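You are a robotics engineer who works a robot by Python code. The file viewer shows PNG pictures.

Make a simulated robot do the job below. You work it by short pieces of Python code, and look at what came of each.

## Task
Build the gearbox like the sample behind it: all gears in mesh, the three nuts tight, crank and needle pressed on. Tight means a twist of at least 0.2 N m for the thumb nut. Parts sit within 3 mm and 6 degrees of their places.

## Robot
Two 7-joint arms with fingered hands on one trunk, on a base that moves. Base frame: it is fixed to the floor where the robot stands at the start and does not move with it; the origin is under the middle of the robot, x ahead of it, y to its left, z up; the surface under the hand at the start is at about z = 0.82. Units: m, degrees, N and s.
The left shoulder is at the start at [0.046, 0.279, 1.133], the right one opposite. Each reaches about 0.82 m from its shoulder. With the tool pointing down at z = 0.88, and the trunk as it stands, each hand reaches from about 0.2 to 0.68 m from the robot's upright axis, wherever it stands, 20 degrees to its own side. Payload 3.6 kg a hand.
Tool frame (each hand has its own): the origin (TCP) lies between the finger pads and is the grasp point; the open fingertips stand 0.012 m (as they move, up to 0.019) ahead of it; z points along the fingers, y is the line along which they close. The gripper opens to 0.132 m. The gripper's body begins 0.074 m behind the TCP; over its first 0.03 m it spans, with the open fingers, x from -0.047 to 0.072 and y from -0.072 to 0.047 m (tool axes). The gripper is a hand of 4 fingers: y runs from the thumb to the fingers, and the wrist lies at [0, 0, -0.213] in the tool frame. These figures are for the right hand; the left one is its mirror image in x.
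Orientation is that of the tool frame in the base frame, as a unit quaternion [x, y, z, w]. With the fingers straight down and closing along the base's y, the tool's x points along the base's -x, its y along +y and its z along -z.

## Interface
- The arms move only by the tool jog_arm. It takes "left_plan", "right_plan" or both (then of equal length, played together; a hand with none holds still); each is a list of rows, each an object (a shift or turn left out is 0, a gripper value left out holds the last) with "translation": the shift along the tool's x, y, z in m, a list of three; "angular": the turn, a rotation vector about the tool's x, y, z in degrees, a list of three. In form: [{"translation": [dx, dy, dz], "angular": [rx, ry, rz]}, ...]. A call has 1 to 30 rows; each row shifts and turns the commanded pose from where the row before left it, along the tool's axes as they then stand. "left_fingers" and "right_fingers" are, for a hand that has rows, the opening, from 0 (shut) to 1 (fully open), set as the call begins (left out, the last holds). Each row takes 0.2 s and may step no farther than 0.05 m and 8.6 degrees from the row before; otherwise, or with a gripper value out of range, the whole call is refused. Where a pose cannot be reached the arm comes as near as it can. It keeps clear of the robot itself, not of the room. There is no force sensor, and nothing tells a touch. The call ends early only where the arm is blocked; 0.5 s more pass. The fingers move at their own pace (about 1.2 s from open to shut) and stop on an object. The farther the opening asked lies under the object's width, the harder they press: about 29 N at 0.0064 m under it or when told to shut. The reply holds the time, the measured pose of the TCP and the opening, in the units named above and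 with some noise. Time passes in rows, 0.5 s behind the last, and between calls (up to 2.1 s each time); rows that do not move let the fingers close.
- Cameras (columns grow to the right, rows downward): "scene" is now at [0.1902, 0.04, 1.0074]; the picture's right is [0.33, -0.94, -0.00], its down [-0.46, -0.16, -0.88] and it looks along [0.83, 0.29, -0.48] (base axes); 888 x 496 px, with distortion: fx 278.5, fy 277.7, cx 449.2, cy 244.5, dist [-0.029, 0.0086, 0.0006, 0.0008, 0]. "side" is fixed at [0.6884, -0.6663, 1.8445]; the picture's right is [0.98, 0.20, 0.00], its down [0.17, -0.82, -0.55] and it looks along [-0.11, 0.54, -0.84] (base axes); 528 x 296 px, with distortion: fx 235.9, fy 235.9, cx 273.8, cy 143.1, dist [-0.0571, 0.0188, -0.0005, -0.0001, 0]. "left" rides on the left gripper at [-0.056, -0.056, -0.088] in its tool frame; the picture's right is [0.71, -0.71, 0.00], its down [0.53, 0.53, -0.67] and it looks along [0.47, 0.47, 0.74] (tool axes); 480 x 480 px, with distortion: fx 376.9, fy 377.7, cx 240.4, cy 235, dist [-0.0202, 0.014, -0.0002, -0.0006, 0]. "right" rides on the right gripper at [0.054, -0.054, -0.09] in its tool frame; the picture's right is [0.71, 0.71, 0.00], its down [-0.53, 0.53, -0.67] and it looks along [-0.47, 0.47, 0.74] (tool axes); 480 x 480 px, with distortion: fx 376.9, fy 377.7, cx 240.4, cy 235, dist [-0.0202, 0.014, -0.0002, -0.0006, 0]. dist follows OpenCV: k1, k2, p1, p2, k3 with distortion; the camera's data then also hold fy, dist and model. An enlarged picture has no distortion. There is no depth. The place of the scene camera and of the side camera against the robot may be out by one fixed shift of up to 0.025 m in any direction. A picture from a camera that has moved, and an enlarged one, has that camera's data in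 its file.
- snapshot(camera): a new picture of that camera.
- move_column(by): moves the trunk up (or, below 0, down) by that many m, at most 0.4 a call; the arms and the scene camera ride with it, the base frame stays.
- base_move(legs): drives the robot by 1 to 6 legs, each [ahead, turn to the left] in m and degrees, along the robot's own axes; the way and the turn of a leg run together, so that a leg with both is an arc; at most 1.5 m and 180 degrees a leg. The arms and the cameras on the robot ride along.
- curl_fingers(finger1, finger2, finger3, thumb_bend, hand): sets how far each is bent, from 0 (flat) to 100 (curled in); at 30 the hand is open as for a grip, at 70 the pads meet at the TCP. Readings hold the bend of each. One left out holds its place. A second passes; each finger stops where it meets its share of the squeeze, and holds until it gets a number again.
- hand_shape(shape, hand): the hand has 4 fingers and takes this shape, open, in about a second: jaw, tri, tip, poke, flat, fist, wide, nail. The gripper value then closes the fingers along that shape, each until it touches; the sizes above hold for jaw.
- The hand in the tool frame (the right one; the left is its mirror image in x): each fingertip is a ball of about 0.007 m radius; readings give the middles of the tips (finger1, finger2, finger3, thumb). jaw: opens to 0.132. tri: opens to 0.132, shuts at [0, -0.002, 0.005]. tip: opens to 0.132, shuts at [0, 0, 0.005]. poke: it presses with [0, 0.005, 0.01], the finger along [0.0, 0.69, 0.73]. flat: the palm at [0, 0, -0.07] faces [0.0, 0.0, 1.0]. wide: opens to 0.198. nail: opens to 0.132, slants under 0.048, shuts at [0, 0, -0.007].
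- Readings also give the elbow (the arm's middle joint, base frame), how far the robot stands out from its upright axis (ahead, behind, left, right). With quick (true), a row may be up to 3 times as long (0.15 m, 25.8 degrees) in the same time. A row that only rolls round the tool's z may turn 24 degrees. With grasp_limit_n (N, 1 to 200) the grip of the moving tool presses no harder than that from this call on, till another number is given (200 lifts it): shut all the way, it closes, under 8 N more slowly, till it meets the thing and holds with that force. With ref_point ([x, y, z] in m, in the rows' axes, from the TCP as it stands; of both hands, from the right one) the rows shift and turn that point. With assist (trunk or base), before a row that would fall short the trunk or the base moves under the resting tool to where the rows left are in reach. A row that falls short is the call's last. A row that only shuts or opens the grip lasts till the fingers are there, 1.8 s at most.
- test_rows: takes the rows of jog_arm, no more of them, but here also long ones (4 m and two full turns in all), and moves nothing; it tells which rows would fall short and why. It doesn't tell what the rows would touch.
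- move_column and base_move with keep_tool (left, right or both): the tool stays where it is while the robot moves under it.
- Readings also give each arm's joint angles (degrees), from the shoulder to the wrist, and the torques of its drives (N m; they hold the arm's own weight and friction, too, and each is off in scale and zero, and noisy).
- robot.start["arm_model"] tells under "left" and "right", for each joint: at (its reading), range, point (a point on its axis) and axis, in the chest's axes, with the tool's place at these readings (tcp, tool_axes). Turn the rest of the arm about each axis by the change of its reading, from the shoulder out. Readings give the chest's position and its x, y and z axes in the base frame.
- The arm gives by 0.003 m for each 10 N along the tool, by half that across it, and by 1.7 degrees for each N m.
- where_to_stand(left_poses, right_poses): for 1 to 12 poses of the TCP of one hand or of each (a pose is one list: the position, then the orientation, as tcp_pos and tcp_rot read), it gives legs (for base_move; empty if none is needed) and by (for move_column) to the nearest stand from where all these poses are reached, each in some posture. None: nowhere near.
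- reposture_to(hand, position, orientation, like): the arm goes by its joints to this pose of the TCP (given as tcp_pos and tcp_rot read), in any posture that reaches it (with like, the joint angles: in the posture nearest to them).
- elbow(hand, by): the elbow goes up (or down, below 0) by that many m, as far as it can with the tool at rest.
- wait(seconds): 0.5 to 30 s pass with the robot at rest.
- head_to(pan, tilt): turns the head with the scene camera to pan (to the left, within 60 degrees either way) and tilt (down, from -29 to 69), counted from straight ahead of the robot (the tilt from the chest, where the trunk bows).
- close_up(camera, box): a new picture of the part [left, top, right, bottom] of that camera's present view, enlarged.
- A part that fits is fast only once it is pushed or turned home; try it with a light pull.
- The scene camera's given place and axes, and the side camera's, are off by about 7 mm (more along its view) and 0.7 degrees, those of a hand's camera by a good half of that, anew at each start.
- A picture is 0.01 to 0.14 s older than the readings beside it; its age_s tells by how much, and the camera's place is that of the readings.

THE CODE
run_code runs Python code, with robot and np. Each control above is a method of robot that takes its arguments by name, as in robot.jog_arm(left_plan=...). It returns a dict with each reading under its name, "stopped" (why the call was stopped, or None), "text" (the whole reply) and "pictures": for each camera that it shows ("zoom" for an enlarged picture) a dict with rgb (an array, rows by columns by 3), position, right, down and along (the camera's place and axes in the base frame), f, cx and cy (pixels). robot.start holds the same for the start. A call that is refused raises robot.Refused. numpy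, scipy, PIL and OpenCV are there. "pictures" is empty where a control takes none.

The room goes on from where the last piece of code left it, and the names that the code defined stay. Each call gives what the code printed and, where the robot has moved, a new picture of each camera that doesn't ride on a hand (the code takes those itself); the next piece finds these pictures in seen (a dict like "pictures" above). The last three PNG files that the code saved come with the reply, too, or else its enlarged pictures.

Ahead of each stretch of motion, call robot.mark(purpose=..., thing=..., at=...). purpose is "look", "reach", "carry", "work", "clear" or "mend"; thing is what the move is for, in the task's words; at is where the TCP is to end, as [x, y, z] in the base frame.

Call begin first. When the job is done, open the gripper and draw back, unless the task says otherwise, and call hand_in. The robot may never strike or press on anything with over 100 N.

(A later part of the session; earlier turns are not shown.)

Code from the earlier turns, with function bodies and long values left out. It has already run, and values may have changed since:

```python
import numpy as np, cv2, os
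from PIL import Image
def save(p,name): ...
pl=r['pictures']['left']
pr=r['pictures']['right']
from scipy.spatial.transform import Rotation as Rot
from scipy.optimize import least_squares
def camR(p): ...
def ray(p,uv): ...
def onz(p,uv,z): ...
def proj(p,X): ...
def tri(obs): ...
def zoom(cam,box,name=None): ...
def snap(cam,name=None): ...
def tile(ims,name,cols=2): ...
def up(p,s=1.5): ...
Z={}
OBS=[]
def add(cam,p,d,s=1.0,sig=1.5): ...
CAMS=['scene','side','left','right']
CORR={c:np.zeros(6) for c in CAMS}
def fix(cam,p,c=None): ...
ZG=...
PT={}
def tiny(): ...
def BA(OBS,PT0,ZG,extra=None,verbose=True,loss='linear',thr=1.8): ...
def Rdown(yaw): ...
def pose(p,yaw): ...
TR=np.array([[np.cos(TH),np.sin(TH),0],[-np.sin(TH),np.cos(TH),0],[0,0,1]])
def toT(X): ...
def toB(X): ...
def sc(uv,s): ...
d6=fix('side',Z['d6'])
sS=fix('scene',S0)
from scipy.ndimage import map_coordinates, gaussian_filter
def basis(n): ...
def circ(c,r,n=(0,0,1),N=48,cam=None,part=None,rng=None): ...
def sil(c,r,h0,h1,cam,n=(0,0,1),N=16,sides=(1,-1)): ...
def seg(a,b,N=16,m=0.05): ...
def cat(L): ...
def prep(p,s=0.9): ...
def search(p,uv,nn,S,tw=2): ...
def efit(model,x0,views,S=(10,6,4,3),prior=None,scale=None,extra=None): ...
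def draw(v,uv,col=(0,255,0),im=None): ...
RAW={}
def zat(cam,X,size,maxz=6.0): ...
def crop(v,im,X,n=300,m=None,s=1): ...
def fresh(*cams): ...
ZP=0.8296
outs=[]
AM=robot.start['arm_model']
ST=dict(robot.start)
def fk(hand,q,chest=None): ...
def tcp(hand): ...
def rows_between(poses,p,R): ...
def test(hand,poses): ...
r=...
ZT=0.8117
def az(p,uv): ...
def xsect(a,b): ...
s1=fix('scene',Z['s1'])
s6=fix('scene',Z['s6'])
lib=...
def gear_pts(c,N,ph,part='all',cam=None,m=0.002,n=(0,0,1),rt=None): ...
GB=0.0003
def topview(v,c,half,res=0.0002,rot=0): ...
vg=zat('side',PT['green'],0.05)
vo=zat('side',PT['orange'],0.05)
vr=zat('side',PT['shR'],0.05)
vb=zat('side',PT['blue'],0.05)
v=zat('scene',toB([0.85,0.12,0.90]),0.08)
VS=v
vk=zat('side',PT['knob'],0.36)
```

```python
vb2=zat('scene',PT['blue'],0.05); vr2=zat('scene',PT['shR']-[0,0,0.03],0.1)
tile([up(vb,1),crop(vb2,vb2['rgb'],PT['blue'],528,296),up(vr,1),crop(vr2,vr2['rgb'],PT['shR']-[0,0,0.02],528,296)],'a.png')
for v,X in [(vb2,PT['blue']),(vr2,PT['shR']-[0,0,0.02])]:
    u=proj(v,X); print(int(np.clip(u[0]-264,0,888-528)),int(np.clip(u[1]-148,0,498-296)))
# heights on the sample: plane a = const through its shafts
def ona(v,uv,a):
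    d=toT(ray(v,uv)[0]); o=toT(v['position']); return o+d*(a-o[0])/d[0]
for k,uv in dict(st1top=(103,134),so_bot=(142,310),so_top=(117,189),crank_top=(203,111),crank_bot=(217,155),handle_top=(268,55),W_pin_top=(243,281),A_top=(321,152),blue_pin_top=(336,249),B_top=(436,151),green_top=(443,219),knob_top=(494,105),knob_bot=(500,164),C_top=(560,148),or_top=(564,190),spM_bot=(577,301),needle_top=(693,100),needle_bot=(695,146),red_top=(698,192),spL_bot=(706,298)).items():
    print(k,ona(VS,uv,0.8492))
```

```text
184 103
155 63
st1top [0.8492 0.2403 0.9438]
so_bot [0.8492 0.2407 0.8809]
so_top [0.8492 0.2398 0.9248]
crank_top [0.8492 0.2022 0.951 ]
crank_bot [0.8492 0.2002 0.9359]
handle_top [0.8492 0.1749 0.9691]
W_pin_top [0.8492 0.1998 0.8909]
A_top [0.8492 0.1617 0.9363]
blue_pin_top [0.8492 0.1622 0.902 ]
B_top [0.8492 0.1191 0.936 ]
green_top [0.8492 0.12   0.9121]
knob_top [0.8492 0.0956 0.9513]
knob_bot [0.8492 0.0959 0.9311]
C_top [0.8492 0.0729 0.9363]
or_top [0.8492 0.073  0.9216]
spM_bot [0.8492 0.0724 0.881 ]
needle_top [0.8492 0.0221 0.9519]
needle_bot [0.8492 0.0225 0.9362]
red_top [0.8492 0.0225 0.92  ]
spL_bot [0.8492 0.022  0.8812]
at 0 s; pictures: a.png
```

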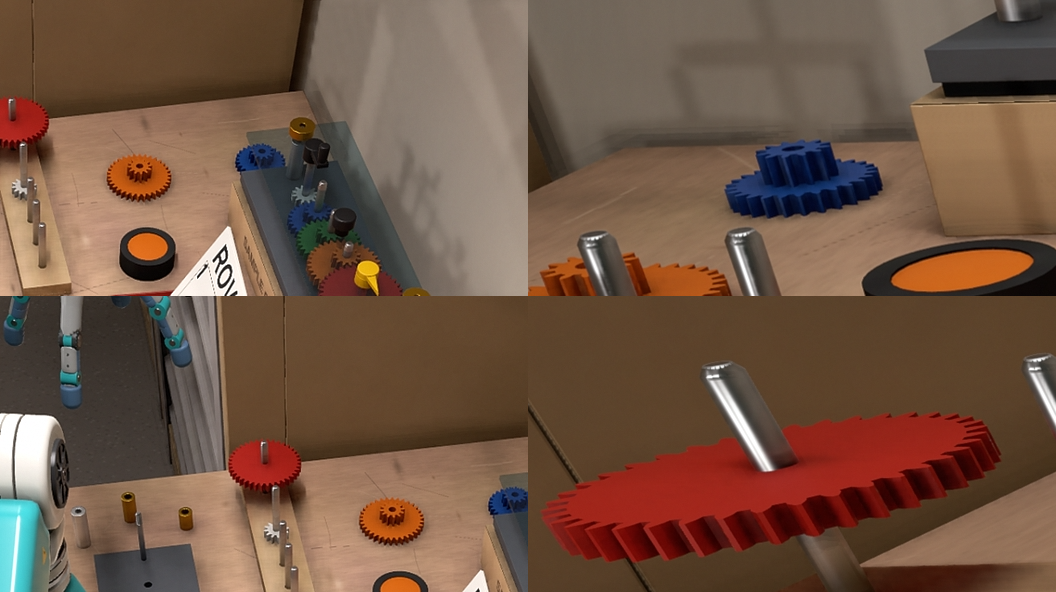

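```python
PT['blue'],e=tri([(vb2,(452,250)),(vb,(261,152))]); print(toT(PT['blue']),e)
PT['shR'],e=tri([(vr2,(344,133)),(vr,(264,147))]); print(toT(PT['shR']),e)
lib='''
from scipy.spatial.transform import Slerp
from scipy.ndimage import gaussian_filter1d
CMD={h:(np.array(robot.start[h+'_tcp_pos']),Rot.from_quat([0,1,0,0])) for h in ('left','right')}
RD=Rot.from_quat([0,1,0,0])
def Rof(yaw,tilt=(0,0)): return Rot.from_rotvec([tilt[0],tilt[1],0])*Rot.from_euler('z',yaw,degrees=True)*RD
def yawof(R,near=0):
    M=(R*RD.inv()).as_matrix(); y=np.degrees(np.arctan2(M[1,0]-M[0,1],M[0,0]+M[1,1])); return y+360*round((near-y)/360)
def tiltof(R):
    z=-R.apply([0,0,1]); a=np.cross([0,0,1],z); s=np.linalg.norm(a); return (a*(np.arcsin(min(s,1))/s if s>1e-9 else 1))[:2]
YAW={'left':0.,'right':0.}
def state(h): return np.r_[CMD[h][0],YAW[h],tiltof(CMD[h][1])]
def path(h,wps,v=0.036,w=8.0,blend=1.2,n=None,lead=0):
    """wps: (pos, yaw or None, tilt or None, speed or None); smooth list of states"""
    S=[state(h)]; dur=[]
    for wp in wps:
        wp=list(wp)+[None]*(4-len(wp)); s=S[-1].copy(); s[:3]=wp[0]
        if wp[1] is not None: s[3]=wp[1]
        if wp[2] is not None: s[4:]=wp[2]
        d=s-S[-1]; dur.append(max(np.linalg.norm(d[:3])/(wp[3] or v),np.hypot(d[3],np.degrees(np.linalg.norm(d[4:])))/w,1e-3)); S.append(s)
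    S=np.array(S); T=np.r_[0,np.cumsum(dur)]; sg=min(blend,T[-1]/4)*0.6; pad=2*sg
    t=np.linspace(-3*sg,T[-1]+3*sg,2000); X=np.array([np.interp(t,T,S[:,k]) for k in range(6)]).T
    X=gaussian_filter1d(X,sg/(t[1]-t[0]),axis=0,mode='nearest',truncate=2.0)
    N=max(int(np.ceil(T[-1]+2*pad*0.8)),1); N=max(N,(n or 0)-lead)
    tt=np.linspace(-pad*0.8,T[-1]+pad*0.8,N+1)[1:]; Y=np.array([np.interp(tt,t,X[:,k]) for k in range(6)]).T; Y[-1]=S[-1]
    return [S[0]]*lead+list(Y)
LOG=[]
def upd(r):
    for k in r:
        if k not in ('pictures','text'): ST[k]=r[k]
    LOG.append({k:r[k] for k in r if k not in('pictures','text')})
def err(h):
    p,R=tcp(h); return (p-CMD[h][0])*1000,np.degrees((R*CMD[h][1].inv()).as_rotvec())
def show(h):
    e=err(h); print(h,'t',ST['t'],'T',toT(CMD[h][0]),'yaw %.1f'%YAW[h],'err mm',e[0].round(1),'deg',e[1].round(2),'w',ST[h+'_grip_width'],'q',ST[h+'_joint angles'])
def play(plans,fingers={},quiet=False,**kw):
    n=max(len(v) for v in plans.values())
    plans={h:list(v)+[v[-1]]*(n-len(v)) for h,v in plans.items()}
    nc=int(np.ceil(n/30)); cuts=[round(n*i/nc) for i in range(nc+1)]
    for a,b in zip(cuts[:-1],cuts[1:]):
        args=dict(kw)
        for h,v in plans.items():
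            args[h+'_plan']=rows_between([(s[:3],Rof(s[3],s[4:])) for s in v[a:b]],*CMD[h])
            if a==0 and fingers.get(h) is not None: args[h+'_fingers']=float(fingers[h])
        r=robot.jog_arm(**args); upd(r)
        for h,v in plans.items():
            s=v[b-1]; CMD[h]=(s[:3].copy(),Rof(s[3],s[4:])); YAW[h]=s[3]
        if r['stopped'] or any('short' in k for k in r):
            print('STOPPED',r['text']); raise RuntimeError('stopped')
    if not quiet:
        for h in plans: show(h)
    return r
def go(h,wps,open=None,v=0.036,w=8.0,blend=1.2,n=None,lead=0,**kw):
    return play({h:path(h,wps,v,w,blend,n,lead)},{h:None if open is None else open/0.132},**kw)
def grip(h,open,**kw):
    return play({h:[state(h)]},{h:open/0.132},**kw)
def dry(h,wps,**kw):
    P=path(h,wps,**kw); P=P[::-1][::int(np.ceil(len(P)/30))][::-1]
    r=robot.test_rows(**{h+'_plan':rows_between([(s[:3],Rof(s[3],s[4:])) for s in P],*CMD[h])}); return r['text'].split(chr(10))[0]
def mark(p,t,at): robot.mark(purpose=p,thing=t,at=[float(round(x,4)) for x in at])
UP=np.array([0,0,1.])
def tips(h):
    p,R=tcp(h); return p+R.apply(np.array(ST[h+'_fingertips']))
'''
exec(lib); open('lib4.py','w').write(lib)
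YL=66.8
print(dry('left',[(PT['shW']+UP*0.06,YL),(PT['shW'],)]))
print(dry('left',[(PT['so3']+UP*0.06,YL),(PT['so3'],),(PT['st1']+UP*0.06,),(PT['h5']+UP*0.06,)]))
print(dry('left',[(PT['h5']+UP*0.12,YL),(PT['so1']+UP*0.05,),(PT['so1'],)]))
print(dry('left',[(PT['h5']+UP*0.12,YL),(PT['spS']+UP*0.08,),(PT['spS'],)]))
print(np.array(path('left',[(PT['shW']+UP*0.06,YL)])))
tiny()
```

```text
[0.8466 0.3396 0.8328] [np.float64(0.0005827426454107174), np.float64(0.0005827426454106101)]
[0.5758 0.4009 0.8911] [np.float64(0.0008297472360210552), np.float64(0.0008297472360210948)]
every row is in reach
every row is in reach
every row is in reach
left hand would fall short: row 16, 17, 18, 19, 20, 21, 22, 23 (row 16: the arm would meet the other arm; short by 0.029 m and 0.0 degrees; the last pose is in reach with the trunk moved by -0.15 m; with assist the robot looks for a place from which the rows are in reach)
[[ 0.2911  0.3793  1.1293  1.4266  0.      0.    ]
 [ 0.3006  0.39    1.1154  6.5274  0.      0.    ]
 [ 0.3147  0.4058  1.095  14.0291  0.      0.    ]
 [ 0.3292  0.4221  1.0739 21.7775  0.      0.    ]
 [ 0.3438  0.4384  1.0528 29.5258  0.      0.    ]
 [ 0.3583  0.4547  1.0317 37.2742  0.      0.    ]
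 [ 0.3728  0.471   1.0106 45.0225  0.      0.    ]
 [ 0.3874  0.4873  0.9895 52.7709  0.      0.    ]
 [ 0.4014  0.503   0.9691 60.2726  0.      0.    ]
 [ 0.411   0.5138  0.9552 65.3734  0.      0.    ]
 [ 0.4137  0.5168  0.9513 66.8     0.     -0.    ]]
at 0 s; pictures: scene, side, t.png
```

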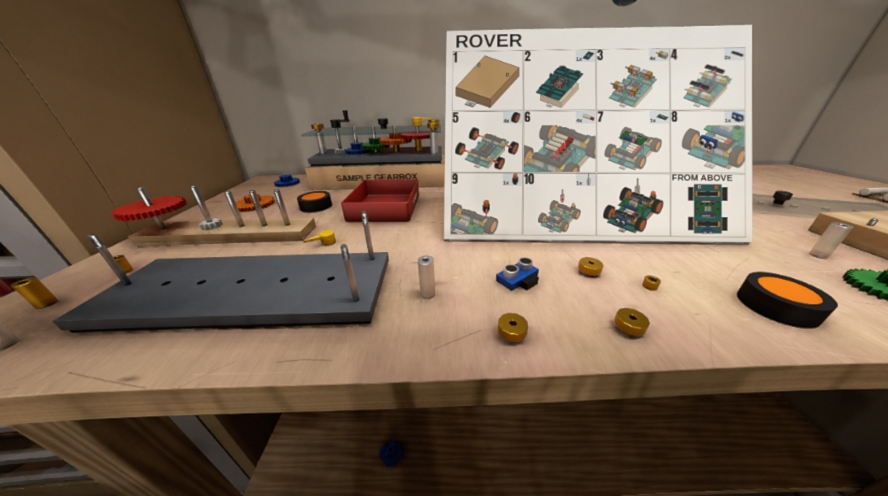

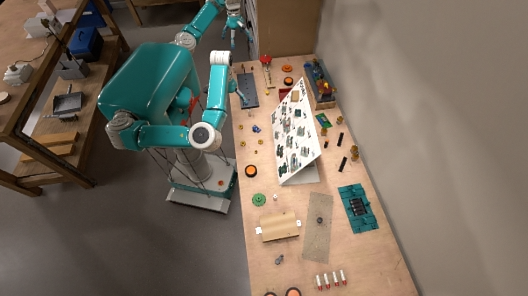

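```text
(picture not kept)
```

```python
lib='''
RAD={'h1':.0041,'h2':.0041,'h3':.0041,'h4':.0041,'h5':.0041,'so1':.0079,'so2':.0079,'so3':.0079,'spS':.0074,'spM':.0074,'spL':.0074,'nutA':.0126,'nutB':.0126,'nutC':.0126}
def inview(cam,X,m=8):
    b=fix(cam,RAW[cam]); u=proj(b,X); H,W=b['rgb'].shape[:2]
    return (np.array(X)-b['position'])@b['along']>0.02 and m<u[0]<W-m and m<u[1]<H-m
def mcirc(cam,n,S=(24,14,7,4,3),size=None,X=None,r=None):
    X=PT[n] if X is None else X; r=r or RAD[n]; v=zat(cam,X,size or 0.045)
    x,q,ims=efit(lambda x,i,v:circ([x[0],x[1],X[2]],x[2]),[X[0],X[1],r],[v],S=S,prior=[0.01,0.01,0.0001])
    c=np.array([x[0],x[1],X[2]]); D=(c-v['position'])@v['along']
    return dict(n=n,c=c,r=x[2],q=q[0],ob=(cam,v['raw'],n,proj(v,c),0.00012*v['f']/D),im=cv2.resize(crop(v,ims[0],c,int(min(480,max(120,3.2*r*v['f']/D)))),(160,160),interpolation=cv2.INTER_AREA))
def mmany(L,name='a.png',cols=6):
    M=[mcirc(c,n) for c,n in L]
    for i,m in enumerate(M): print(i,m['ob'][0],m['n'],((m['c']-PT[m['n']])*1000)[:2].round(2),round(m['r']*1000,2),m['q'])
    tile([m['im'] for m in M],name,cols); return M
'''
exec(lib); open('lib5.py','w').write(lib)
fresh('scene','side','left','right')
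M=mmany([('left',n) for n in ['h1','so3','spM','spL']]+[('right',n) for n in ['h5','so1','nutA','nutB','nutC']]+[('scene',n) for n in ['h1','h2','h3','h4','h5','so1','spS','spL','so2','nutA','nutB','nutC']],cols=7)
```

```text
0 left h1 [-0.02  0.11] 4.21 (48, 48, 0.19)
1 left so3 [-0.07 -0.08] 7.74 (48, 48, 0.36)
2 left spM [0.15 0.42] 7.31 (48, 48, 0.23)
3 left spL [0.23 0.1 ] 7.02 (48, 48, 0.24)
4 right h5 [0.21 0.23] 4.12 (48, 48, 0.1)
5 right so1 [ 0.13 -0.08] 7.54 (48, 48, 0.1)
6 right nutA [0.52 0.2 ] 12.55 (48, 48, 0.77)
7 right nutB [0.12 0.12] 12.24 (39, 48, 0.53)
8 right nutC [0.46 0.02] 12.67 (48, 48, 0.75)
9 scene h1 [0.09 0.01] 4.08 (48, 48, 0.24)
10 scene h2 [-0.33 -0.38] 4.1 (48, 48, 0.17)
11 scene h3 [-0.13 -0.45] 4.11 (48, 48, 0.16)
12 scene h4 [-0.08 -0.09] 4.12 (48, 48, 0.13)
13 scene h5 [-0.17 -0.12] 4.13 (48, 48, 0.11)
14 scene so1 [-0.19  0.09] 8.03 (48, 48, 0.13)
15 scene spS [-0.44 -0.3 ] 7.52 (48, 48, 0.2)
16 scene spL [0.33 0.95] 7.43 (48, 48, 0.3)
17 scene so2 [ 3.48 -2.42] 8.04 (48, 48, 0.28)
18 scene nutA [-0.32  0.22] 12.72 (48, 48, 0.64)
19 scene nutB [-0.4   0.04] 12.73 (48, 48, 0.54)
20 scene nutC [ 0.   -0.17] 12.87 (48, 48, 0.43)
at 0 s; pictures: a.png
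```

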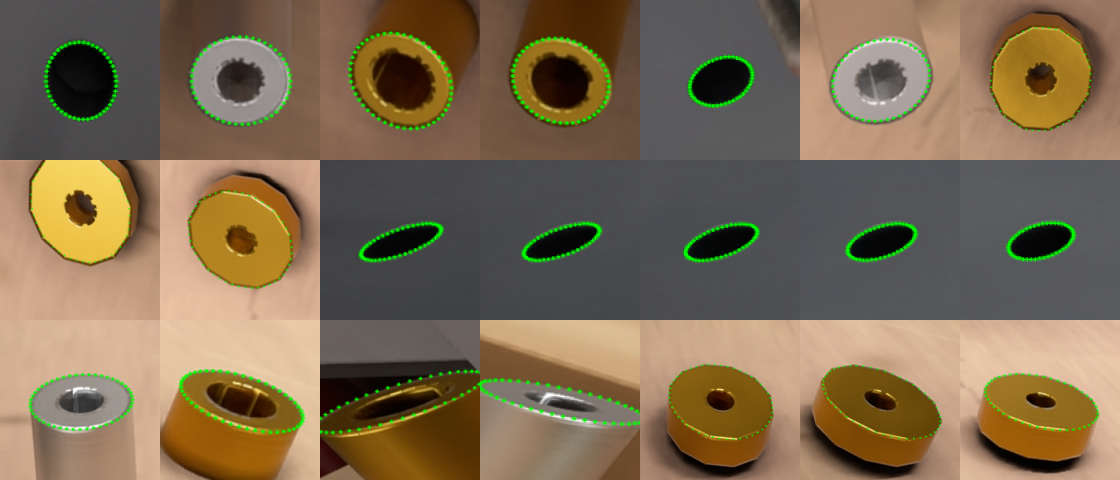

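```python
for i,m in enumerate(M):
    if i not in (16,17):
        ob=m['ob']
        if m['n'].startswith('nut'): ob=ob[:4]+(ob[4]*2.5,)
        OBS.append(ob)
OBS=[o for o in OBS if o[2] not in ('blue','shR','orange','green','crank')]
C,P=BA(OBS,PT,ZG); CORR.update(C); PT.update(P)
print({n:toT(PT[n]) for n in ['h1','h2','h3','h4','h5','shW']})
mark('reach','shaft with the white pinion',PT['shW']-UP*0.003)
r=go('left',[(PT['shW']+UP*0.045,YL)],open=0.03)
print(r['text'])
fresh('left','scene'); save(RAW['left'],'b.png')
v=zat('scene',PT['shW']+UP*0.02,0.16); save(v,'c.png')
```

```text
cost 17.374940010940776 94
scene [-7.4882  6.734  -5.2691] [-0.4511 -0.5724  0.481 ]
side [ 3.0902 -3.2792  3.5106] [-0.27    0.1443 -0.1445]
left [ 0.5491  2.4551 -3.0186] [-0.3074  0.0701  0.0124]
right [-0.572  -2.0568  2.9961] [ 0.1006 -0.3498 -0.0585]
{'h1': array([0.4289, 0.2714, 0.8287]), 'h2': array([0.4289, 0.2333, 0.8287]), 'h3': array([0.4289, 0.191 , 0.8287]), 'h4': array([0.4287, 0.1445, 0.8287]), 'h5': array([0.4288, 0.0941, 0.8287]), 'shW': array([0.5764, 0.3259, 0.8906])}
left t 3.3 T [0.5764 0.3259 0.9356] yaw 66.8 err mm [-0.8 -1.8  1.7] deg [-0.13  0.19 -0.06] w 0.0309 q [42.4, 90.7, -37.9, 97.5, -85.5, 89.7, -4.5]
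t: 3.3
left_tcp_pos: [0.4131, 0.5151, 0.9373]
left_tcp_rot: [-0.55, 0.835, 0.0, -0.002]
left_grip_width: 0.0309
left_shape: jaw
left_bend: [61.0, 61.0, 61.0, 61.0]
left_fingertips: [[-0.0209, -0.0005, 0.0056], [0.0002, 0.0212, 0.0055], [0.0213, -0.0004, 0.0046], [-0.0002, -0.0212, 0.005]]
left_joint angles: [42.4, 90.7, -37.9, 97.5, -85.5, 89.7, -4.5]
left_joint torques: [8.93, 10.62, 5.32, 0.07, -0.04, 0.09, 0.06]
left_elbow: [0.1333, 0.5797, 1.1514]
right_tcp_pos: [0.354, 0.0168, 1.0685]
right_tcp_rot: [0.0, 1.0, 0.0, 0.0]
right_grip_width: 0.1317
right_shape: jaw
right_bend: [30.0, 30.0, 30.0, 30.0]
right_fingertips: [[0.0725, 0.0004, 0.005], [-0.0005, 0.072, 0.0053], [-0.0713, 0.0003, 0.0051], [-0.0008, -0.0737, 0.0047]]
right_joint angles: [92.9, 16.9, -47.4, 95.9, 93.4, -115.2, 7.9]
right_joint torques: [18.03, 6.56, 5.0, 0.22, 0.17, -0.07, 0.03]
right_elbow: [0.3585, -0.2442, 1.159]
left joints allow a turn about the tool's z of: [160.0, -170.0]
trunk travel left (down, up): [-0.4, 0.276]
robot x, y, heading: [0.0016, -0.0011, -0.1]
stands out: [0.513, 0.25, 0.643, 0.344]
chest position: [0.0087, -0.0006, 1.1226]
chest axes: [[0.9992, 0.0, -0.0389], [0.0, 1.0, 0.0], [0.0389, 0.0, 0.9992]]
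head pan, tilt: [19.5, 28.9]
at 3 s; pictures: scene, side, b.png, c.png
```

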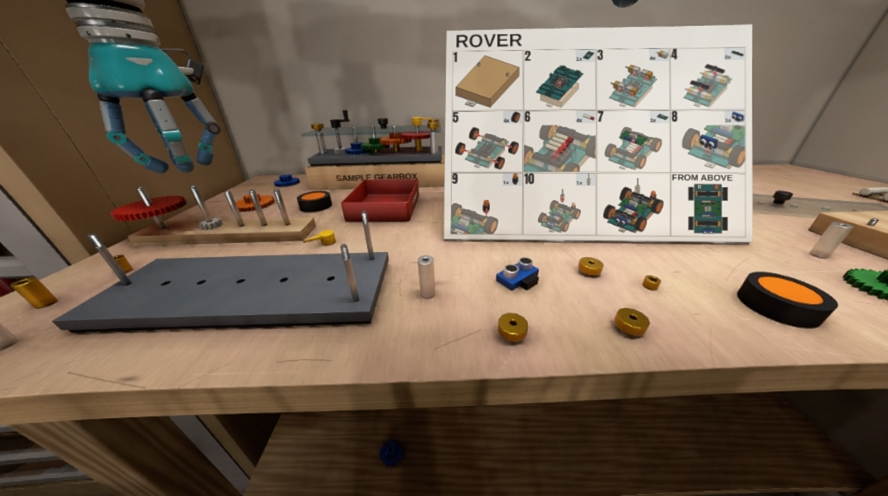

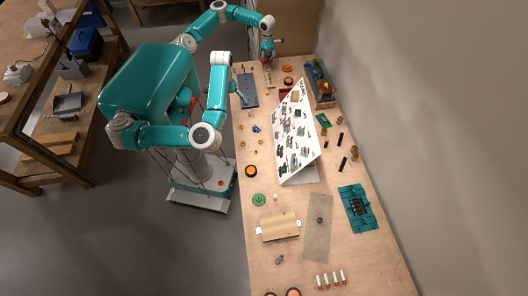

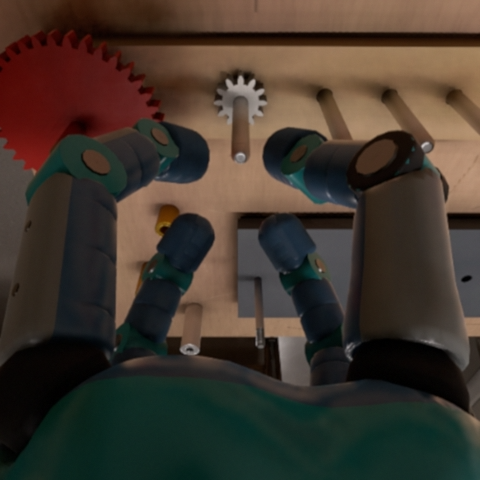

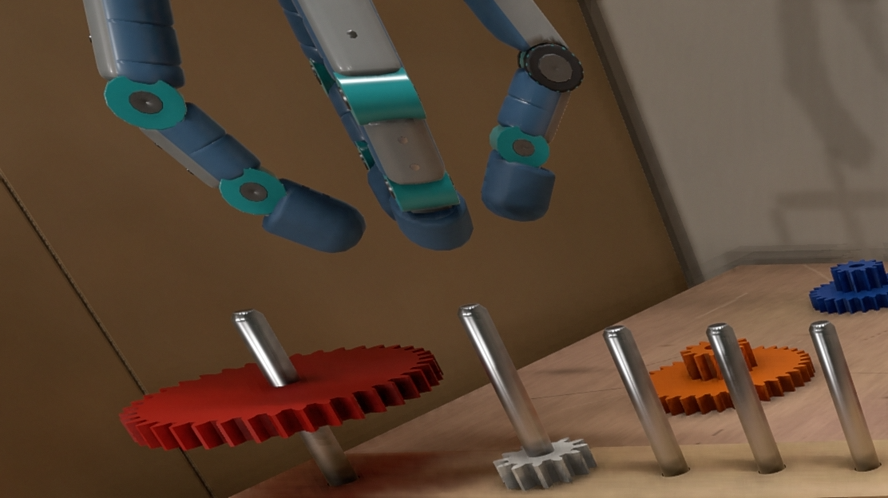

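```python
V={}
for n,s in [('shW',0.03),('shB',0.03),('st1',0.03),('so3',0.03),('cFL',0.03),('cNL',0.03)]:
    V[n]=zat('left',PT[n],s)
ims=[]
for n,v in V.items():
    u=proj(v,PT[n]); print(n,u,v['f']); ims.append(draw(v,[u],(255,0,0)))
tile(ims,'a.png',3)
for n in ['h3','h4','h5']: print(n,proj(fix('left',RAW['left']),PT[n]))
```

```text
shW [240.1442 239.949 ] 2257.2
shB [239.8738 240.1904] 2229.7
st1 [239.5253 239.6374] 2252.6
so3 [240.1953 239.0967] 2252.6
cFL [240.0383 240.2902] 2259.5
cNL [239.7631 239.3058] 2254.9
h3 [404.8904 274.9903]
h4 [462.0668 275.0581]
h5 [523.9845 274.8477]
at 3 s; pictures: a.png
```

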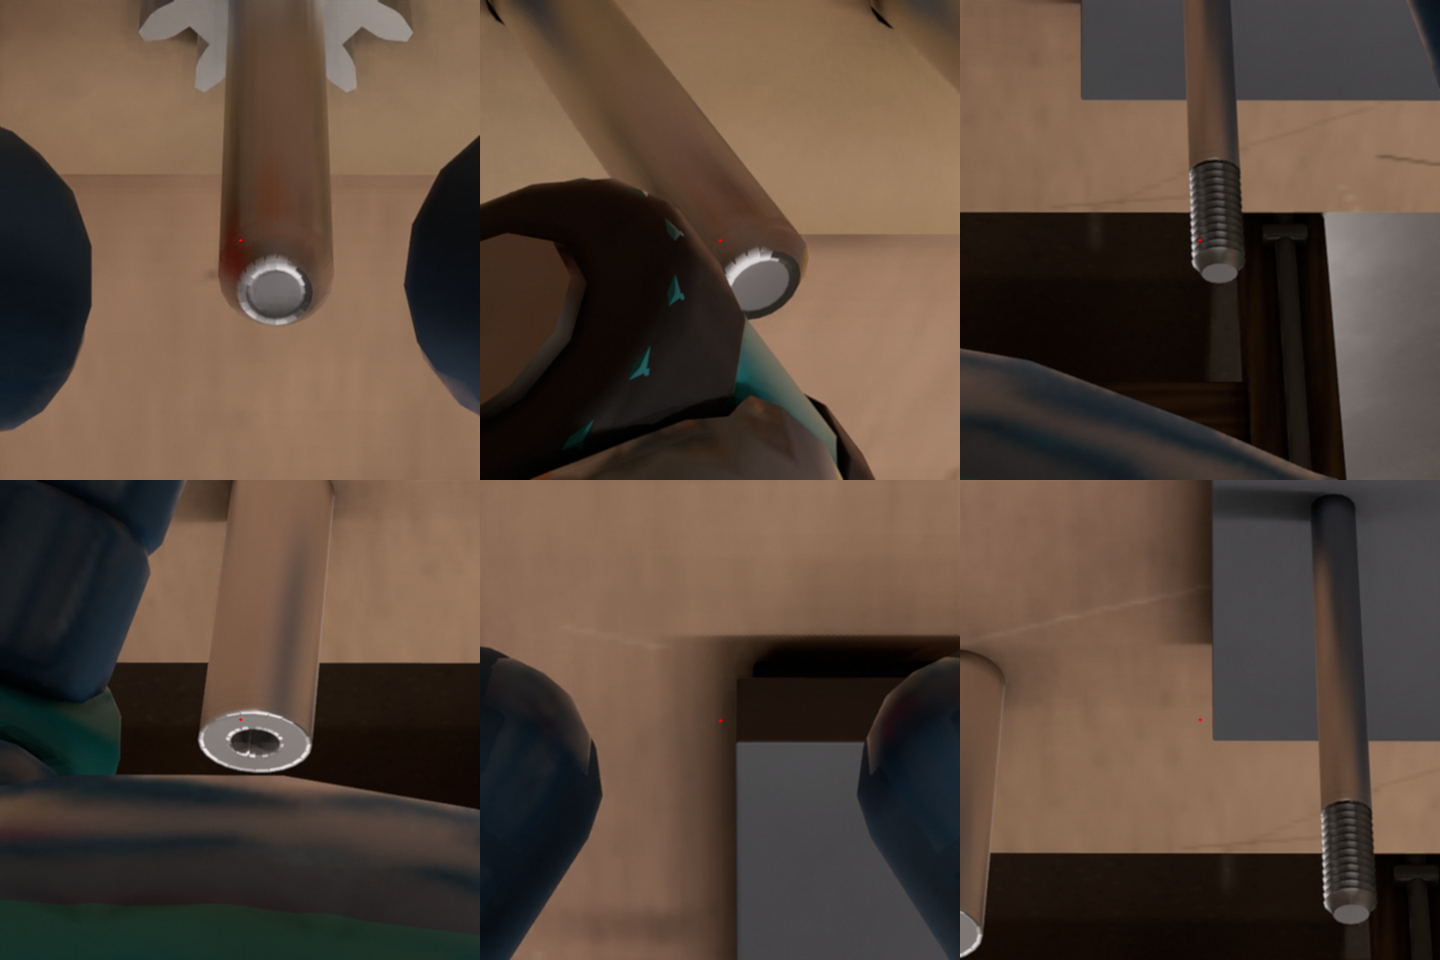

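```python
lib='''
from scipy.sparse import lil_matrix
def shot(o): return (o[0],)+tuple(np.round(o[1]['position'],5))+tuple(np.round(o[1]['along'],5))
def BA2(OBS,PT0,ZG,extra=None,thr=2.2):
    names=sorted({o[2] for o in OBS}); shots=sorted({shot(o) for o in OBS if o[0]!='side'})
    n0=24+6*len(shots)
    x0=np.concatenate([CORR[c] for c in CAMS]+[np.zeros(6*len(shots))]+[PT0[n] for n in names])
    def un(x): return {c:x[6*i:6*i+6] for i,c in enumerate(CAMS)},{s:x[24+6*i:30+6*i] for i,s in enumerate(shots)},{n:x[n0+3*i:n0+3+3*i] for i,n in enumerate(names)}
    grp={}; NU=[]; NS=[]
    for i,o in enumerate(OBS):
        grp.setdefault(shot(o),[]).append(i); c=ray(o[1],o[3])[0]@np.linalg.inv(camR(o[1])); NU.append(c[:2]/c[2]); NS.append(o[4]/o[1]['f'])
    NU=np.array(NU); NS=np.array(NS)
    def res(x):
        C,N,P=un(x); E=np.zeros((len(OBS),2))
        for k,ii in grp.items():
            o=OBS[ii[0]]; q=fix(o[0],o[1],C[o[0]]+N.get(k,0)); c=(np.array([P[OBS[i][2]] for i in ii])-q['position'])@camR(q).T; E[ii]=c[:,:2]/c[:,2:]
        r=[((E-NU)/NS[:,None]).ravel()]
        for c in CAMS:
            sp,sr=(0.010,0.008) if c in('scene','side') else (0.0025,0.0045)
            r+=[C[c][:3]/sp,C[c][3:]/sr]
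        for s in shots: r+=[N[s][:3]/0.0005,N[s][3:]/0.0012]
        for g in ZG.values():
            g=[n for n in g if n in P]
            if len(g)>1:
                zs=np.array([P[n][2] for n in g]); r.append((zs-zs.mean())/0.0001)
        r.append((x[n0:]-x0[n0:])/0.1)
        if extra: r.append(np.array(extra(C,P)))
        return np.concatenate(r)
    s=least_squares(res,x0,x_scale='jac',max_nfev=30); C,N,P=un(s.x); r=res(s.x); print('cost',round(s.cost,1),len(OBS))
    sd=np.sqrt(np.diag(np.linalg.inv(s.jac.T@s.jac)))
    for i,o in enumerate(OBS):
        if np.hypot(*r[2*i:2*i+2])>thr: print('res',i,o[0],o[2],r[2*i:2*i+2].round(1))
    for i,c in enumerate(CAMS): print(c,(C[c][:3]*1000).round(2),np.degrees(C[c][3:]).round(3),'sd',(sd[6*i:6*i+3]*1000).round(2))
    return C,N,P
def addv(v,n,uv,mm=0.15):
    D=(PT[n]-v['position'])@v['along']; OBS.append((v['cam'],v['raw'],n,np.array(uv,float),max(0.7,mm*1e-3*v['f']/D)))
'''
exec(lib); open('lib6.py','w').write(lib)
for n,uv in dict(shW=(275,292),shB=(282,283),st1=(259,272.5),so3=(255.5,261),cFL=(257,262),cNL=(252,260)).items(): addv(V[n],n,uv)
m=mcirc('left','h4'); print(m['q'],m['r']); OBS.append(m['ob'])
C,N,P=BA2(OBS,PT,ZG); CORR.update(C); PT.update(P)
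for k in N: print(k[:4],(N[k][:3]*1000).round(2),np.degrees(N[k][3:]).round(3))
print({n:toT(PT[n]) for n in ['h1','h2','h3','h4','h5','shW','st1','so3']})
# fingertips and shaft in the hand picture
b=fix('left',RAW['left']); v=zat('left',tcp('left')[0]+UP*-0.005,0.065)
im=v['rgb']
for t in tips('left'): im=draw(v,proj(v,circ(t,0.007,n=t-v['position'],N=40)[0]),im=im)
tile([im,cv2.resize(m['im'],(480,480))],'a.png')
```

```text
(12, 48, 0.89) 0.005554418863447177
cost 65.6 101
res 3 scene st1 [-2.1 -2.4]
res 96 left st1 [ 1.3 -2.6]
scene [-7.96  6.12 -6.63] [-0.405 -0.545  0.376] sd [1.67 2.01 1.54]
side [ 2.3  -6.16  5.16] [-0.335  0.121 -0.259] sd [4.75 4.6  5.72]
left [-2.66  2.06 -1.5 ] [-0.342  0.659  0.622] sd [1.12 1.54 1.51]
right [ 0.75 -1.7   1.61] [ 0.082 -0.379 -0.151] sd [1.73 1.81 1.76]
('left', np.float64(0.3459), np.float64(0.3202), np.float64(1.2215)) [-0.13  0.14 -0.31] [ 0.009  0.007 -0.101]
('left', np.float64(0.4877), np.float64(0.5447), np.float64(1.0261)) [ 0.02 -0.06  0.25] [-0.033  0.04   0.145]
('right', np.float64(0.301), np.float64(-0.0363), np.float64(1.1602)) [ 0.03 -0.07  0.06] [ 0.006 -0.027 -0.011]
('scene', np.float64(0.1902), np.float64(0.04), np.float64(1.0074)) [-0.02  0.02 -0.02] [-0.009 -0.012  0.008]
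{'h1': array([0.4269, 0.2706, 0.8301]), 'h2': array([0.4275, 0.2332, 0.83  ]), 'h3': array([0.4276, 0.191 , 0.83  ]), 'h4': array([0.4283, 0.1452, 0.8297]), 'h5': array([0.4277, 0.0944, 0.83  ]), 'shW': array([0.5732, 0.3246, 0.8923]), 'st1': array([0.4271, 0.3106, 0.8908]), 'so3': array([0.366 , 0.3672, 0.8563])}
at 3 s; pictures: a.png
```

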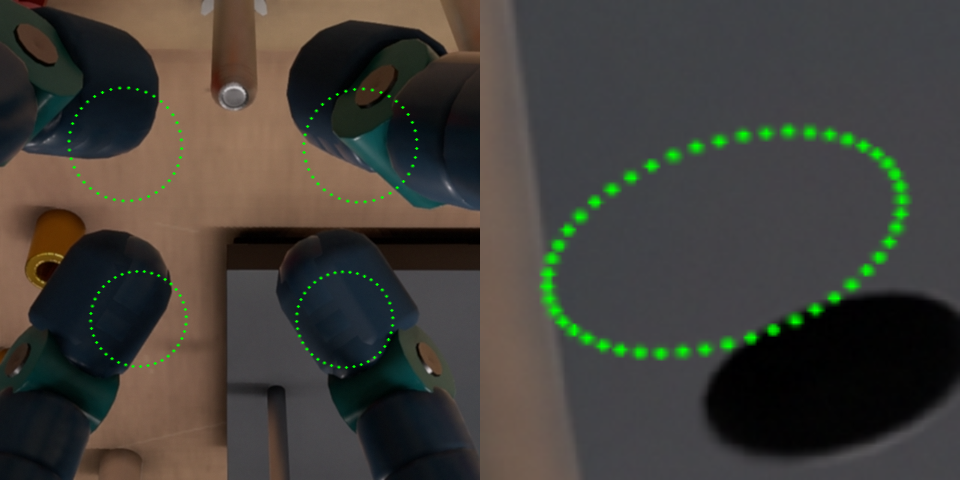

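```python
OBS.pop()
v4=zat('left',PT['h4'],0.045)
g=cv2.GaussianBlur(v4['rgb'].astype(np.float32).mean(2),(0,0),1.5); lab,nl=__import__('scipy.ndimage').ndimage.label(g<35)
u0=proj(v4,PT['h4']); best=None
for k in range(1,nl+1):
    yy,xx=np.nonzero(lab==k)
    if 800<len(xx)<6000:
        d=np.hypot(xx.mean()-u0[0],yy.mean()-u0[1])
        if best is None or d<best[0]: best=(d,xx.mean(),yy.mean())
print(best)
m=mcirc('left','h4',X=onz(v4,best[1:],PT['h4'][2]),S=(6,4,3)); print(m['q'],m['r']); OBS.append(m['ob'])
C,N,P=BA2(OBS,PT,ZG); CORR.update(C); PT.update(P)
for k in N: print(k[0],(N[k][:3]*1000).round(2),np.degrees(N[k][3:]).round(3))
print({n:toT(PT[n]) for n in ['h1','h2','h3','h4','h5','shW','st1','so3']})
v=zat('left',tcp('left')[0]+UP*-0.005,0.065); im=v['rgb']
v2=zat('scene',tcp('left')[0]+UP*-0.005,0.05); im2=v2['rgb']
for t in tips('left'):
    im=draw(v,proj(v,circ(t,0.007,n=t-v['position'],N=40)[0]),im=im); im2=draw(v2,proj(v2,circ(t,0.007,n=t-v2['position'],N=40)[0]),im=im2)
tile([im,im2[:,150:750]],'a.png')
```

```text
(np.float64(38.581735769411246), np.float64(397.9219562955255), np.float64(266.6222684703434))
(48, 48, 0.19) 0.004207755643992182
cost 21.3 101
scene [-8.02  3.96 -4.47] [-0.396 -0.548  0.482] sd [1.66 2.   1.54]
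side [ 1.6  -5.32  9.07] [-0.222  0.216 -0.168] sd [4.74 4.58 5.72]
left [ 0.75  1.22 -2.66] [-0.336 -0.079 -0.06 ] sd [1.13 1.54 1.51]
right [ 0.01 -0.25  3.06] [ 0.    -0.372 -0.054] sd [1.73 1.81 1.76]
left [ 0.05  0.19 -0.33] [-0.027  0.016 -0.029]
left [-0.02 -0.14  0.23] [ 0.003 -0.022  0.025]
right [ 0.   -0.01  0.12] [ 0.    -0.026 -0.004]
scene [-0.02  0.01 -0.01] [-0.009 -0.012  0.011]
{'h1': array([0.43  , 0.2705, 0.8318]), 'h2': array([0.4301, 0.2325, 0.8318]), 'h3': array([0.43  , 0.1904, 0.8318]), 'h4': array([0.4299, 0.1441, 0.8317]), 'h5': array([0.4299, 0.0939, 0.8318]), 'shW': array([0.5757, 0.3238, 0.894 ]), 'st1': array([0.43  , 0.31  , 0.8918]), 'so3': array([0.369 , 0.3667, 0.8579])}
at 3 s; pictures: a.png
```

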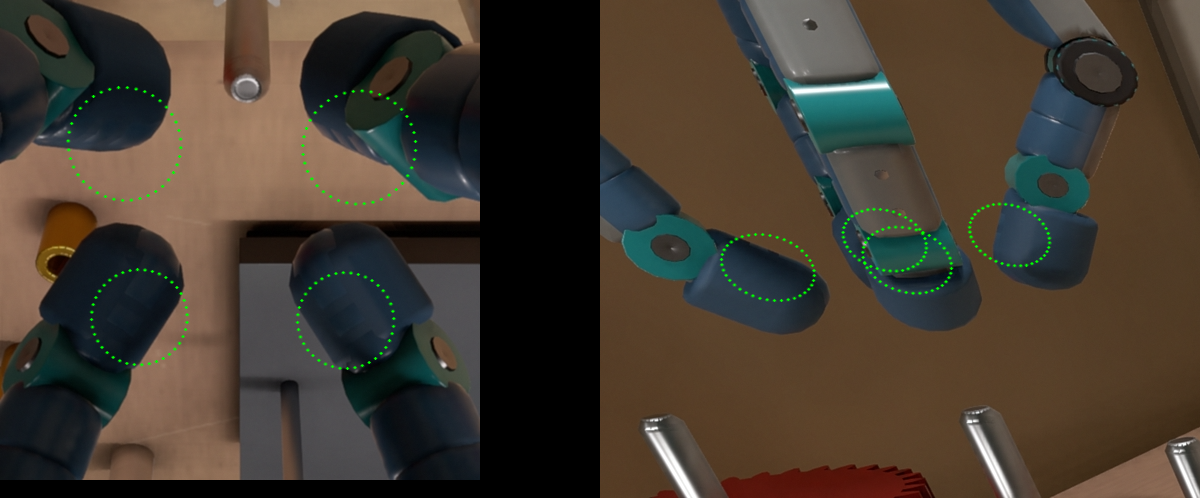

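```python
def tips0(h,S): return np.array(S[h+'_tcp_pos'])+Rot.from_quat(S[h+'_tcp_rot']).apply(np.array(S[h+'_fingertips']))
def sph(c,r,cam,N=40):
    n=np.array(c)-cam['position']; n/=np.linalg.norm(n); e1=np.cross(n,[0.3,0.2,0.9]); e1/=np.linalg.norm(e1); e2=np.cross(n,e1); t=np.linspace(0,2*np.pi,N,endpoint=False)
    return c+r*(np.outer(np.cos(t),e1)+np.outer(np.sin(t),e2))
out=[]
for h,p in (('left',pl),('right',pr)):
    for q,col in ((p,(255,0,0)),(fix(h,p),(0,255,0))):
        if col[0]: im=cv2.resize(p['rgb'],None,fx=3,fy=3,interpolation=cv2.INTER_CUBIC); im=np.clip(im.astype(float)*1.8,0,255).astype(np.uint8)
        for t in tips0(h,robot.start): im=draw(q,(proj(q,sph(t,0.007,q))+0.5)*3-0.5,col,im=im)
    out.append(im[780:1130,200:1240])
tile(out,'a.png',1)
r=robot.snapshot(camera='left'); print(r['pictures']['left']['position'],r['pictures']['left']['age_s'])
v=zat('side',tcp('left')[0]+UP*0.03,0.1); im=up(v,2)
for t in tips('left'): im=draw(v,(proj(v,sph(t,0.007,v))+0.5)*2-0.5,im=im)
Image.fromarray(im).save('b.png')
```

```text
[0.4877 0.5447 1.0261] 0.135
at 3 s; pictures: a.png, b.png
```

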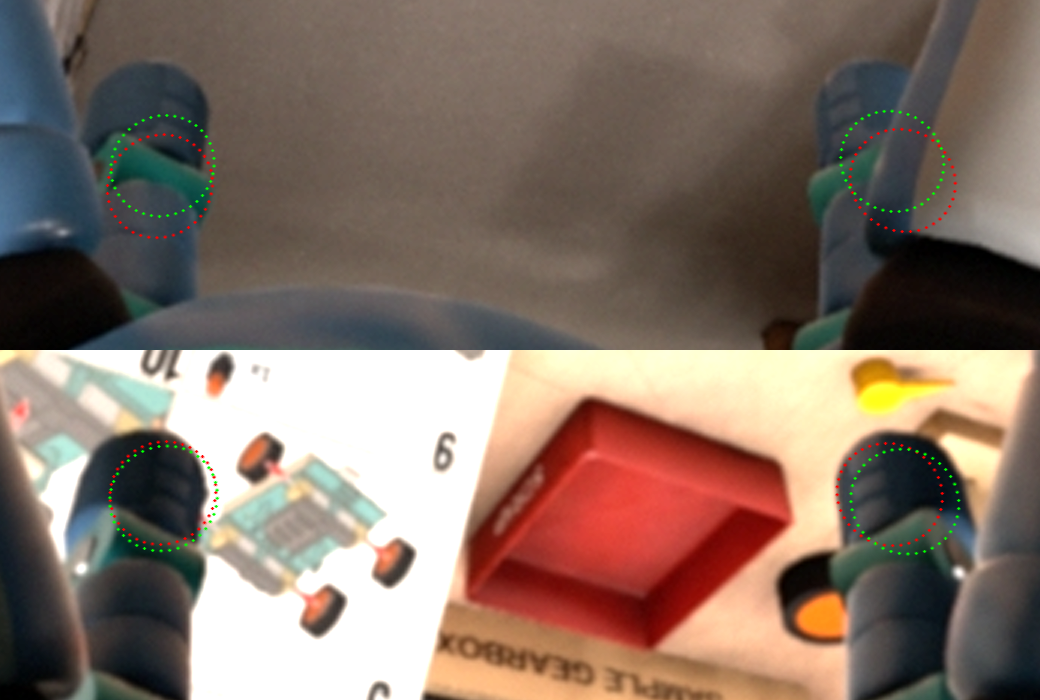

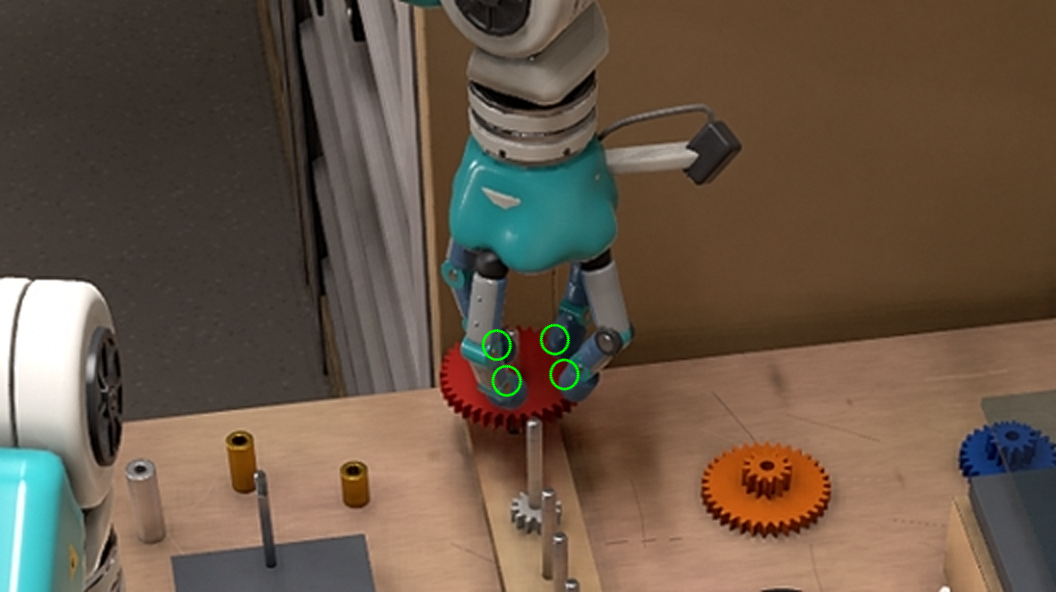

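```python
lib='''
def sideview(v,c,hw,hh,res=0.0001,grid=0.005,ex=None):
    """upright view of the vertical plane through c that faces the camera"""
    c=np.array(c,float); d=c-v['position']; d[2]=0; d/=np.linalg.norm(d); ex=np.array([d[1],-d[0],0]) if ex is None else ex
    gx=np.arange(-int(hw/res),int(hw/res)+1)*res; gy=np.arange(-int(hh/res),int(hh/res)+1)*res; U,W=np.meshgrid(gx,gy)
    uv=proj(v,c+np.outer(U.ravel(),ex)-np.outer(W.ravel(),UP)).astype(np.float32).reshape(U.shape+(2,))
    im=cv2.remap(v['rgb'],uv[...,0],uv[...,1],cv2.INTER_CUBIC)
    if grid:
        k=int(round(grid/res)); cy,cx=len(gy)//2,len(gx)//2
        for y in range(cy%k,len(gy),k):
            for x in range(cx%k,len(gx),k): cv2.circle(im,(x,y),2 if (x==cx or y==cy) else 1,(0,255,0) if (x==cx or y==cy) else (255,255,0),-1)
    return im
def bright(im,g=1.6): return np.clip(255*(im/255.)**(1/g),0,255).astype(np.uint8)
'''
exec(lib); open('lib7.py','w').write(lib)
pT=tcp('left')[0]
v2=zat('scene',pT+UP*0.02,0.11)
Image.fromarray(bright(sideview(v2,pT,0.07,0.04,0.000125))).save('a.png')
print(ST['left_fingertips'],pT)
```

```text
[[-0.0209, -0.0005, 0.0056], [0.0002, 0.0212, 0.0055], [0.0213, -0.0004, 0.0046], [-0.0002, -0.0212, 0.005]] [0.4131 0.5151 0.9373]
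at 3 s; pictures: a.png
```

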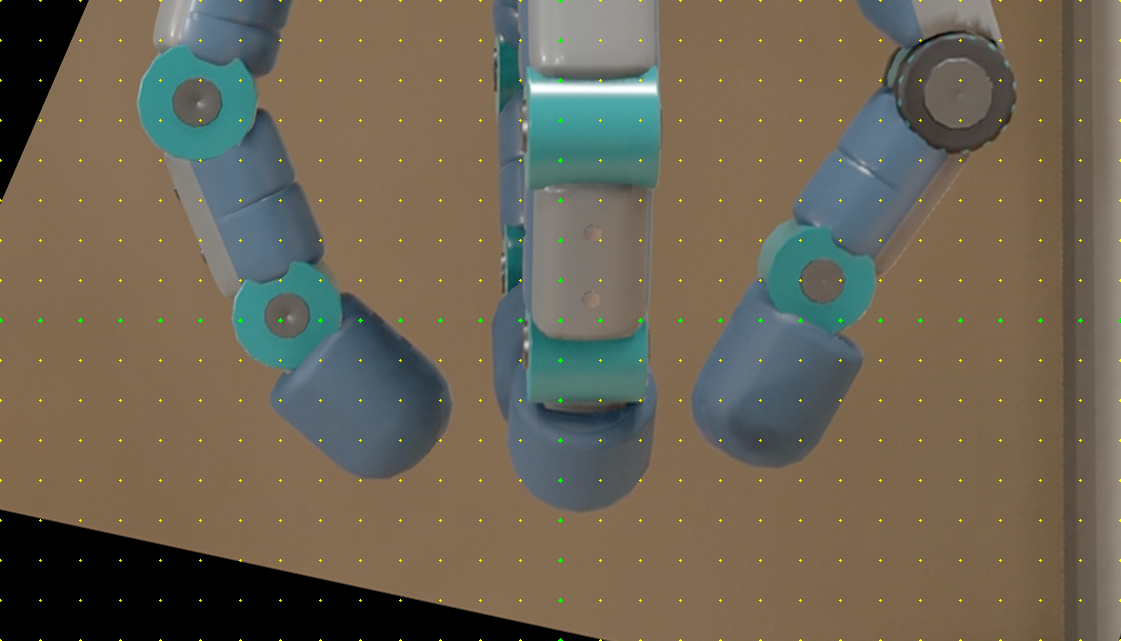

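```python
FIXP={}
pT,RT=tcp('left'); pT=(pT+CMD['left'][0]+np.array([-0.0004,-0.0009,0.0008]))/2*0+pT
rr=0.0225; tl=np.array([[-rr,0,.005],[0,rr,.005],[rr,0,.005],[0,-rr,.005]]); TW=pT+RT.apply(tl)
d=pT-v2['position']; d[2]=0; d/=np.linalg.norm(d); ex=np.array([d[1],-d[0],0])
FIXP['tipc']=TW.mean(0); PT['tipc']=TW.mean(0); addv(v2,'tipc',proj(v2,pT+ex*0.0015-UP*0.0110),mm=0.4)
vv=zat('left',pT-UP*0.005,0.065); print(proj(vv,TW))
FIXP['tipn']=(TW[0]+TW[3])/2; FIXP['tipf']=(TW[1]+TW[2])/2; PT.update(FIXP)
addv(vv,'tipn',(236,86),0.6); addv(vv,'tipf',(237,283.5),0.6)
def extra(C,P): return np.concatenate([(P[k]-FIXP[k])/0.0004 for k in FIXP])
C,N,P=BA2(OBS,PT,ZG,extra); CORR.update(C); PT.update(P)
for k in N: print(k[0],(N[k][:3]*1000).round(2),np.degrees(N[k][3:]).round(3))
print({n:toT(PT[n]) for n in ['h1','h2','h3','h4','h5','shW','shA','shB','shC','st1','so3','spS','spM','spL','nutA']})
vv=zat('left',pT-UP*0.005,0.065); im=bright(vv['rgb'])
for t in TW: im=draw(vv,proj(vv,sph(t,0.0083,vv)),im=im)
Image.fromarray(im).save('a.png')
```

```text
[[111.5199 141.3679]
 [132.0661 322.8038]
 [348.0064 323.5671]
 [367.4085 142.254 ]]
cost 31.1 104
scene [-9.87 -0.42 -7.22] [-0.351 -0.557  0.517] sd [1.46 1.34 1.36]
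side [ -1.83 -10.2   13.63] [-0.177  0.24  -0.154] sd [4.64 4.3  5.53]
left [ 1.34  6.77 -4.75] [-0.205 -0.062 -0.008] sd [0.71 0.72 1.1 ]
right [2.37 2.33 0.34] [-0.068 -0.336 -0.018] sd [1.55 1.53 1.54]
left [ 0.27 -0.25 -0.4 ] [ 0.026  0.044 -0.021]
left [-0.22  0.52  0.21] [-0.041 -0.049  0.02 ]
right [0.09 0.09 0.01] [-0.005 -0.024 -0.001]
scene [-0.02 -0.03 -0.03] [ 0.004 -0.006  0.002]
scene [-0.01  0.02  0.01] [-0.012 -0.007  0.009]
{'h1': array([0.4285, 0.2705, 0.8384]), 'h2': array([0.4285, 0.2327, 0.8384]), 'h3': array([0.4284, 0.1908, 0.8384]), 'h4': array([0.4282, 0.1449, 0.8383]), 'h5': array([0.4281, 0.095 , 0.8384]), 'shW': array([0.5732, 0.3234, 0.9003]), 'shA': array([0.5736, 0.279 , 0.8914]), 'shB': array([0.5731, 0.2438, 0.8914]), 'shC': array([0.5732, 0.2091, 0.8914]), 'st1': array([0.4285, 0.3098, 0.898 ]), 'so3': array([0.3678, 0.3662, 0.8642]), 'spS': array([ 0.4181, -0.2494,  0.8307]), 'spM': array([0.4811, 0.3746, 0.8419]), 'spL': array([0.4226, 0.3981, 0.8503]), 'nutA': array([ 0.3604, -0.0832,  0.8335])}
at 3 s; pictures: a.png
```

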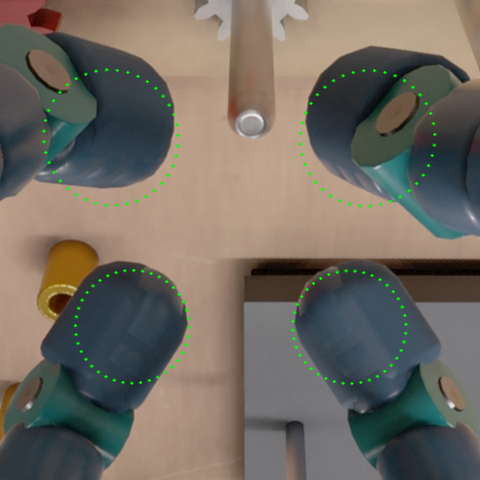

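```python
dz=PT['h1'][2]-0.8296
for k in ('blue','orange','green','shR','crank'): PT[k]=PT[k]+UP*dz
ZP=float(PT['h1'][2]); ZT=ZP-0.0179
OFF={'left':np.array([-0.0008,-0.0016,0.0015]),'right':np.zeros(3)}
tgt=PT['shW']-UP*0.004-OFF['left']
go('left',[(tgt+UP*0.02,),(tgt,None,None,0.012)])
fresh('left'); v=zat('left',PT['shW'],0.065); a=bright(v['rgb'])
r=grip('left',0,grasp_limit_n=15); print(ST['left_fingertips'],ST['left_bend'])
fresh('left','scene'); v=zat('left',PT['shW'],0.065); v2=zat('scene',PT['shW'],0.09)
tile([a,bright(v['rgb']),bright(sideview(v2,PT['shW'],0.04,0.04,0.000167))],'a.png',3)
```

```text
left t 4.6 T [0.5745 0.3246 0.8948] yaw 66.8 err mm [-1.2 -1.   0.7] deg [-0.13  0.19 -0.06] w 0.0309 q [38.6, 89.0, -39.6, 98.2, -88.4, 84.7, -3.8]
left t 6.5 T [0.5745 0.3246 0.8948] yaw 66.8 err mm [-1.3 -0.9  0.6] deg [-0.13  0.19 -0.06] w 0.0029 q [38.6, 89.0, -39.6, 98.2, -88.4, 84.7, -3.8]
[[-0.0082, 0.0002, 0.0055], [-0.0002, 0.0092, 0.0049], [0.0068, 0.0005, 0.0051], [-0.0006, -0.006, 0.0051]] [70.0, 69.0, 70.0, 69.0]
at 6 s; pictures: scene, side, a.png
```

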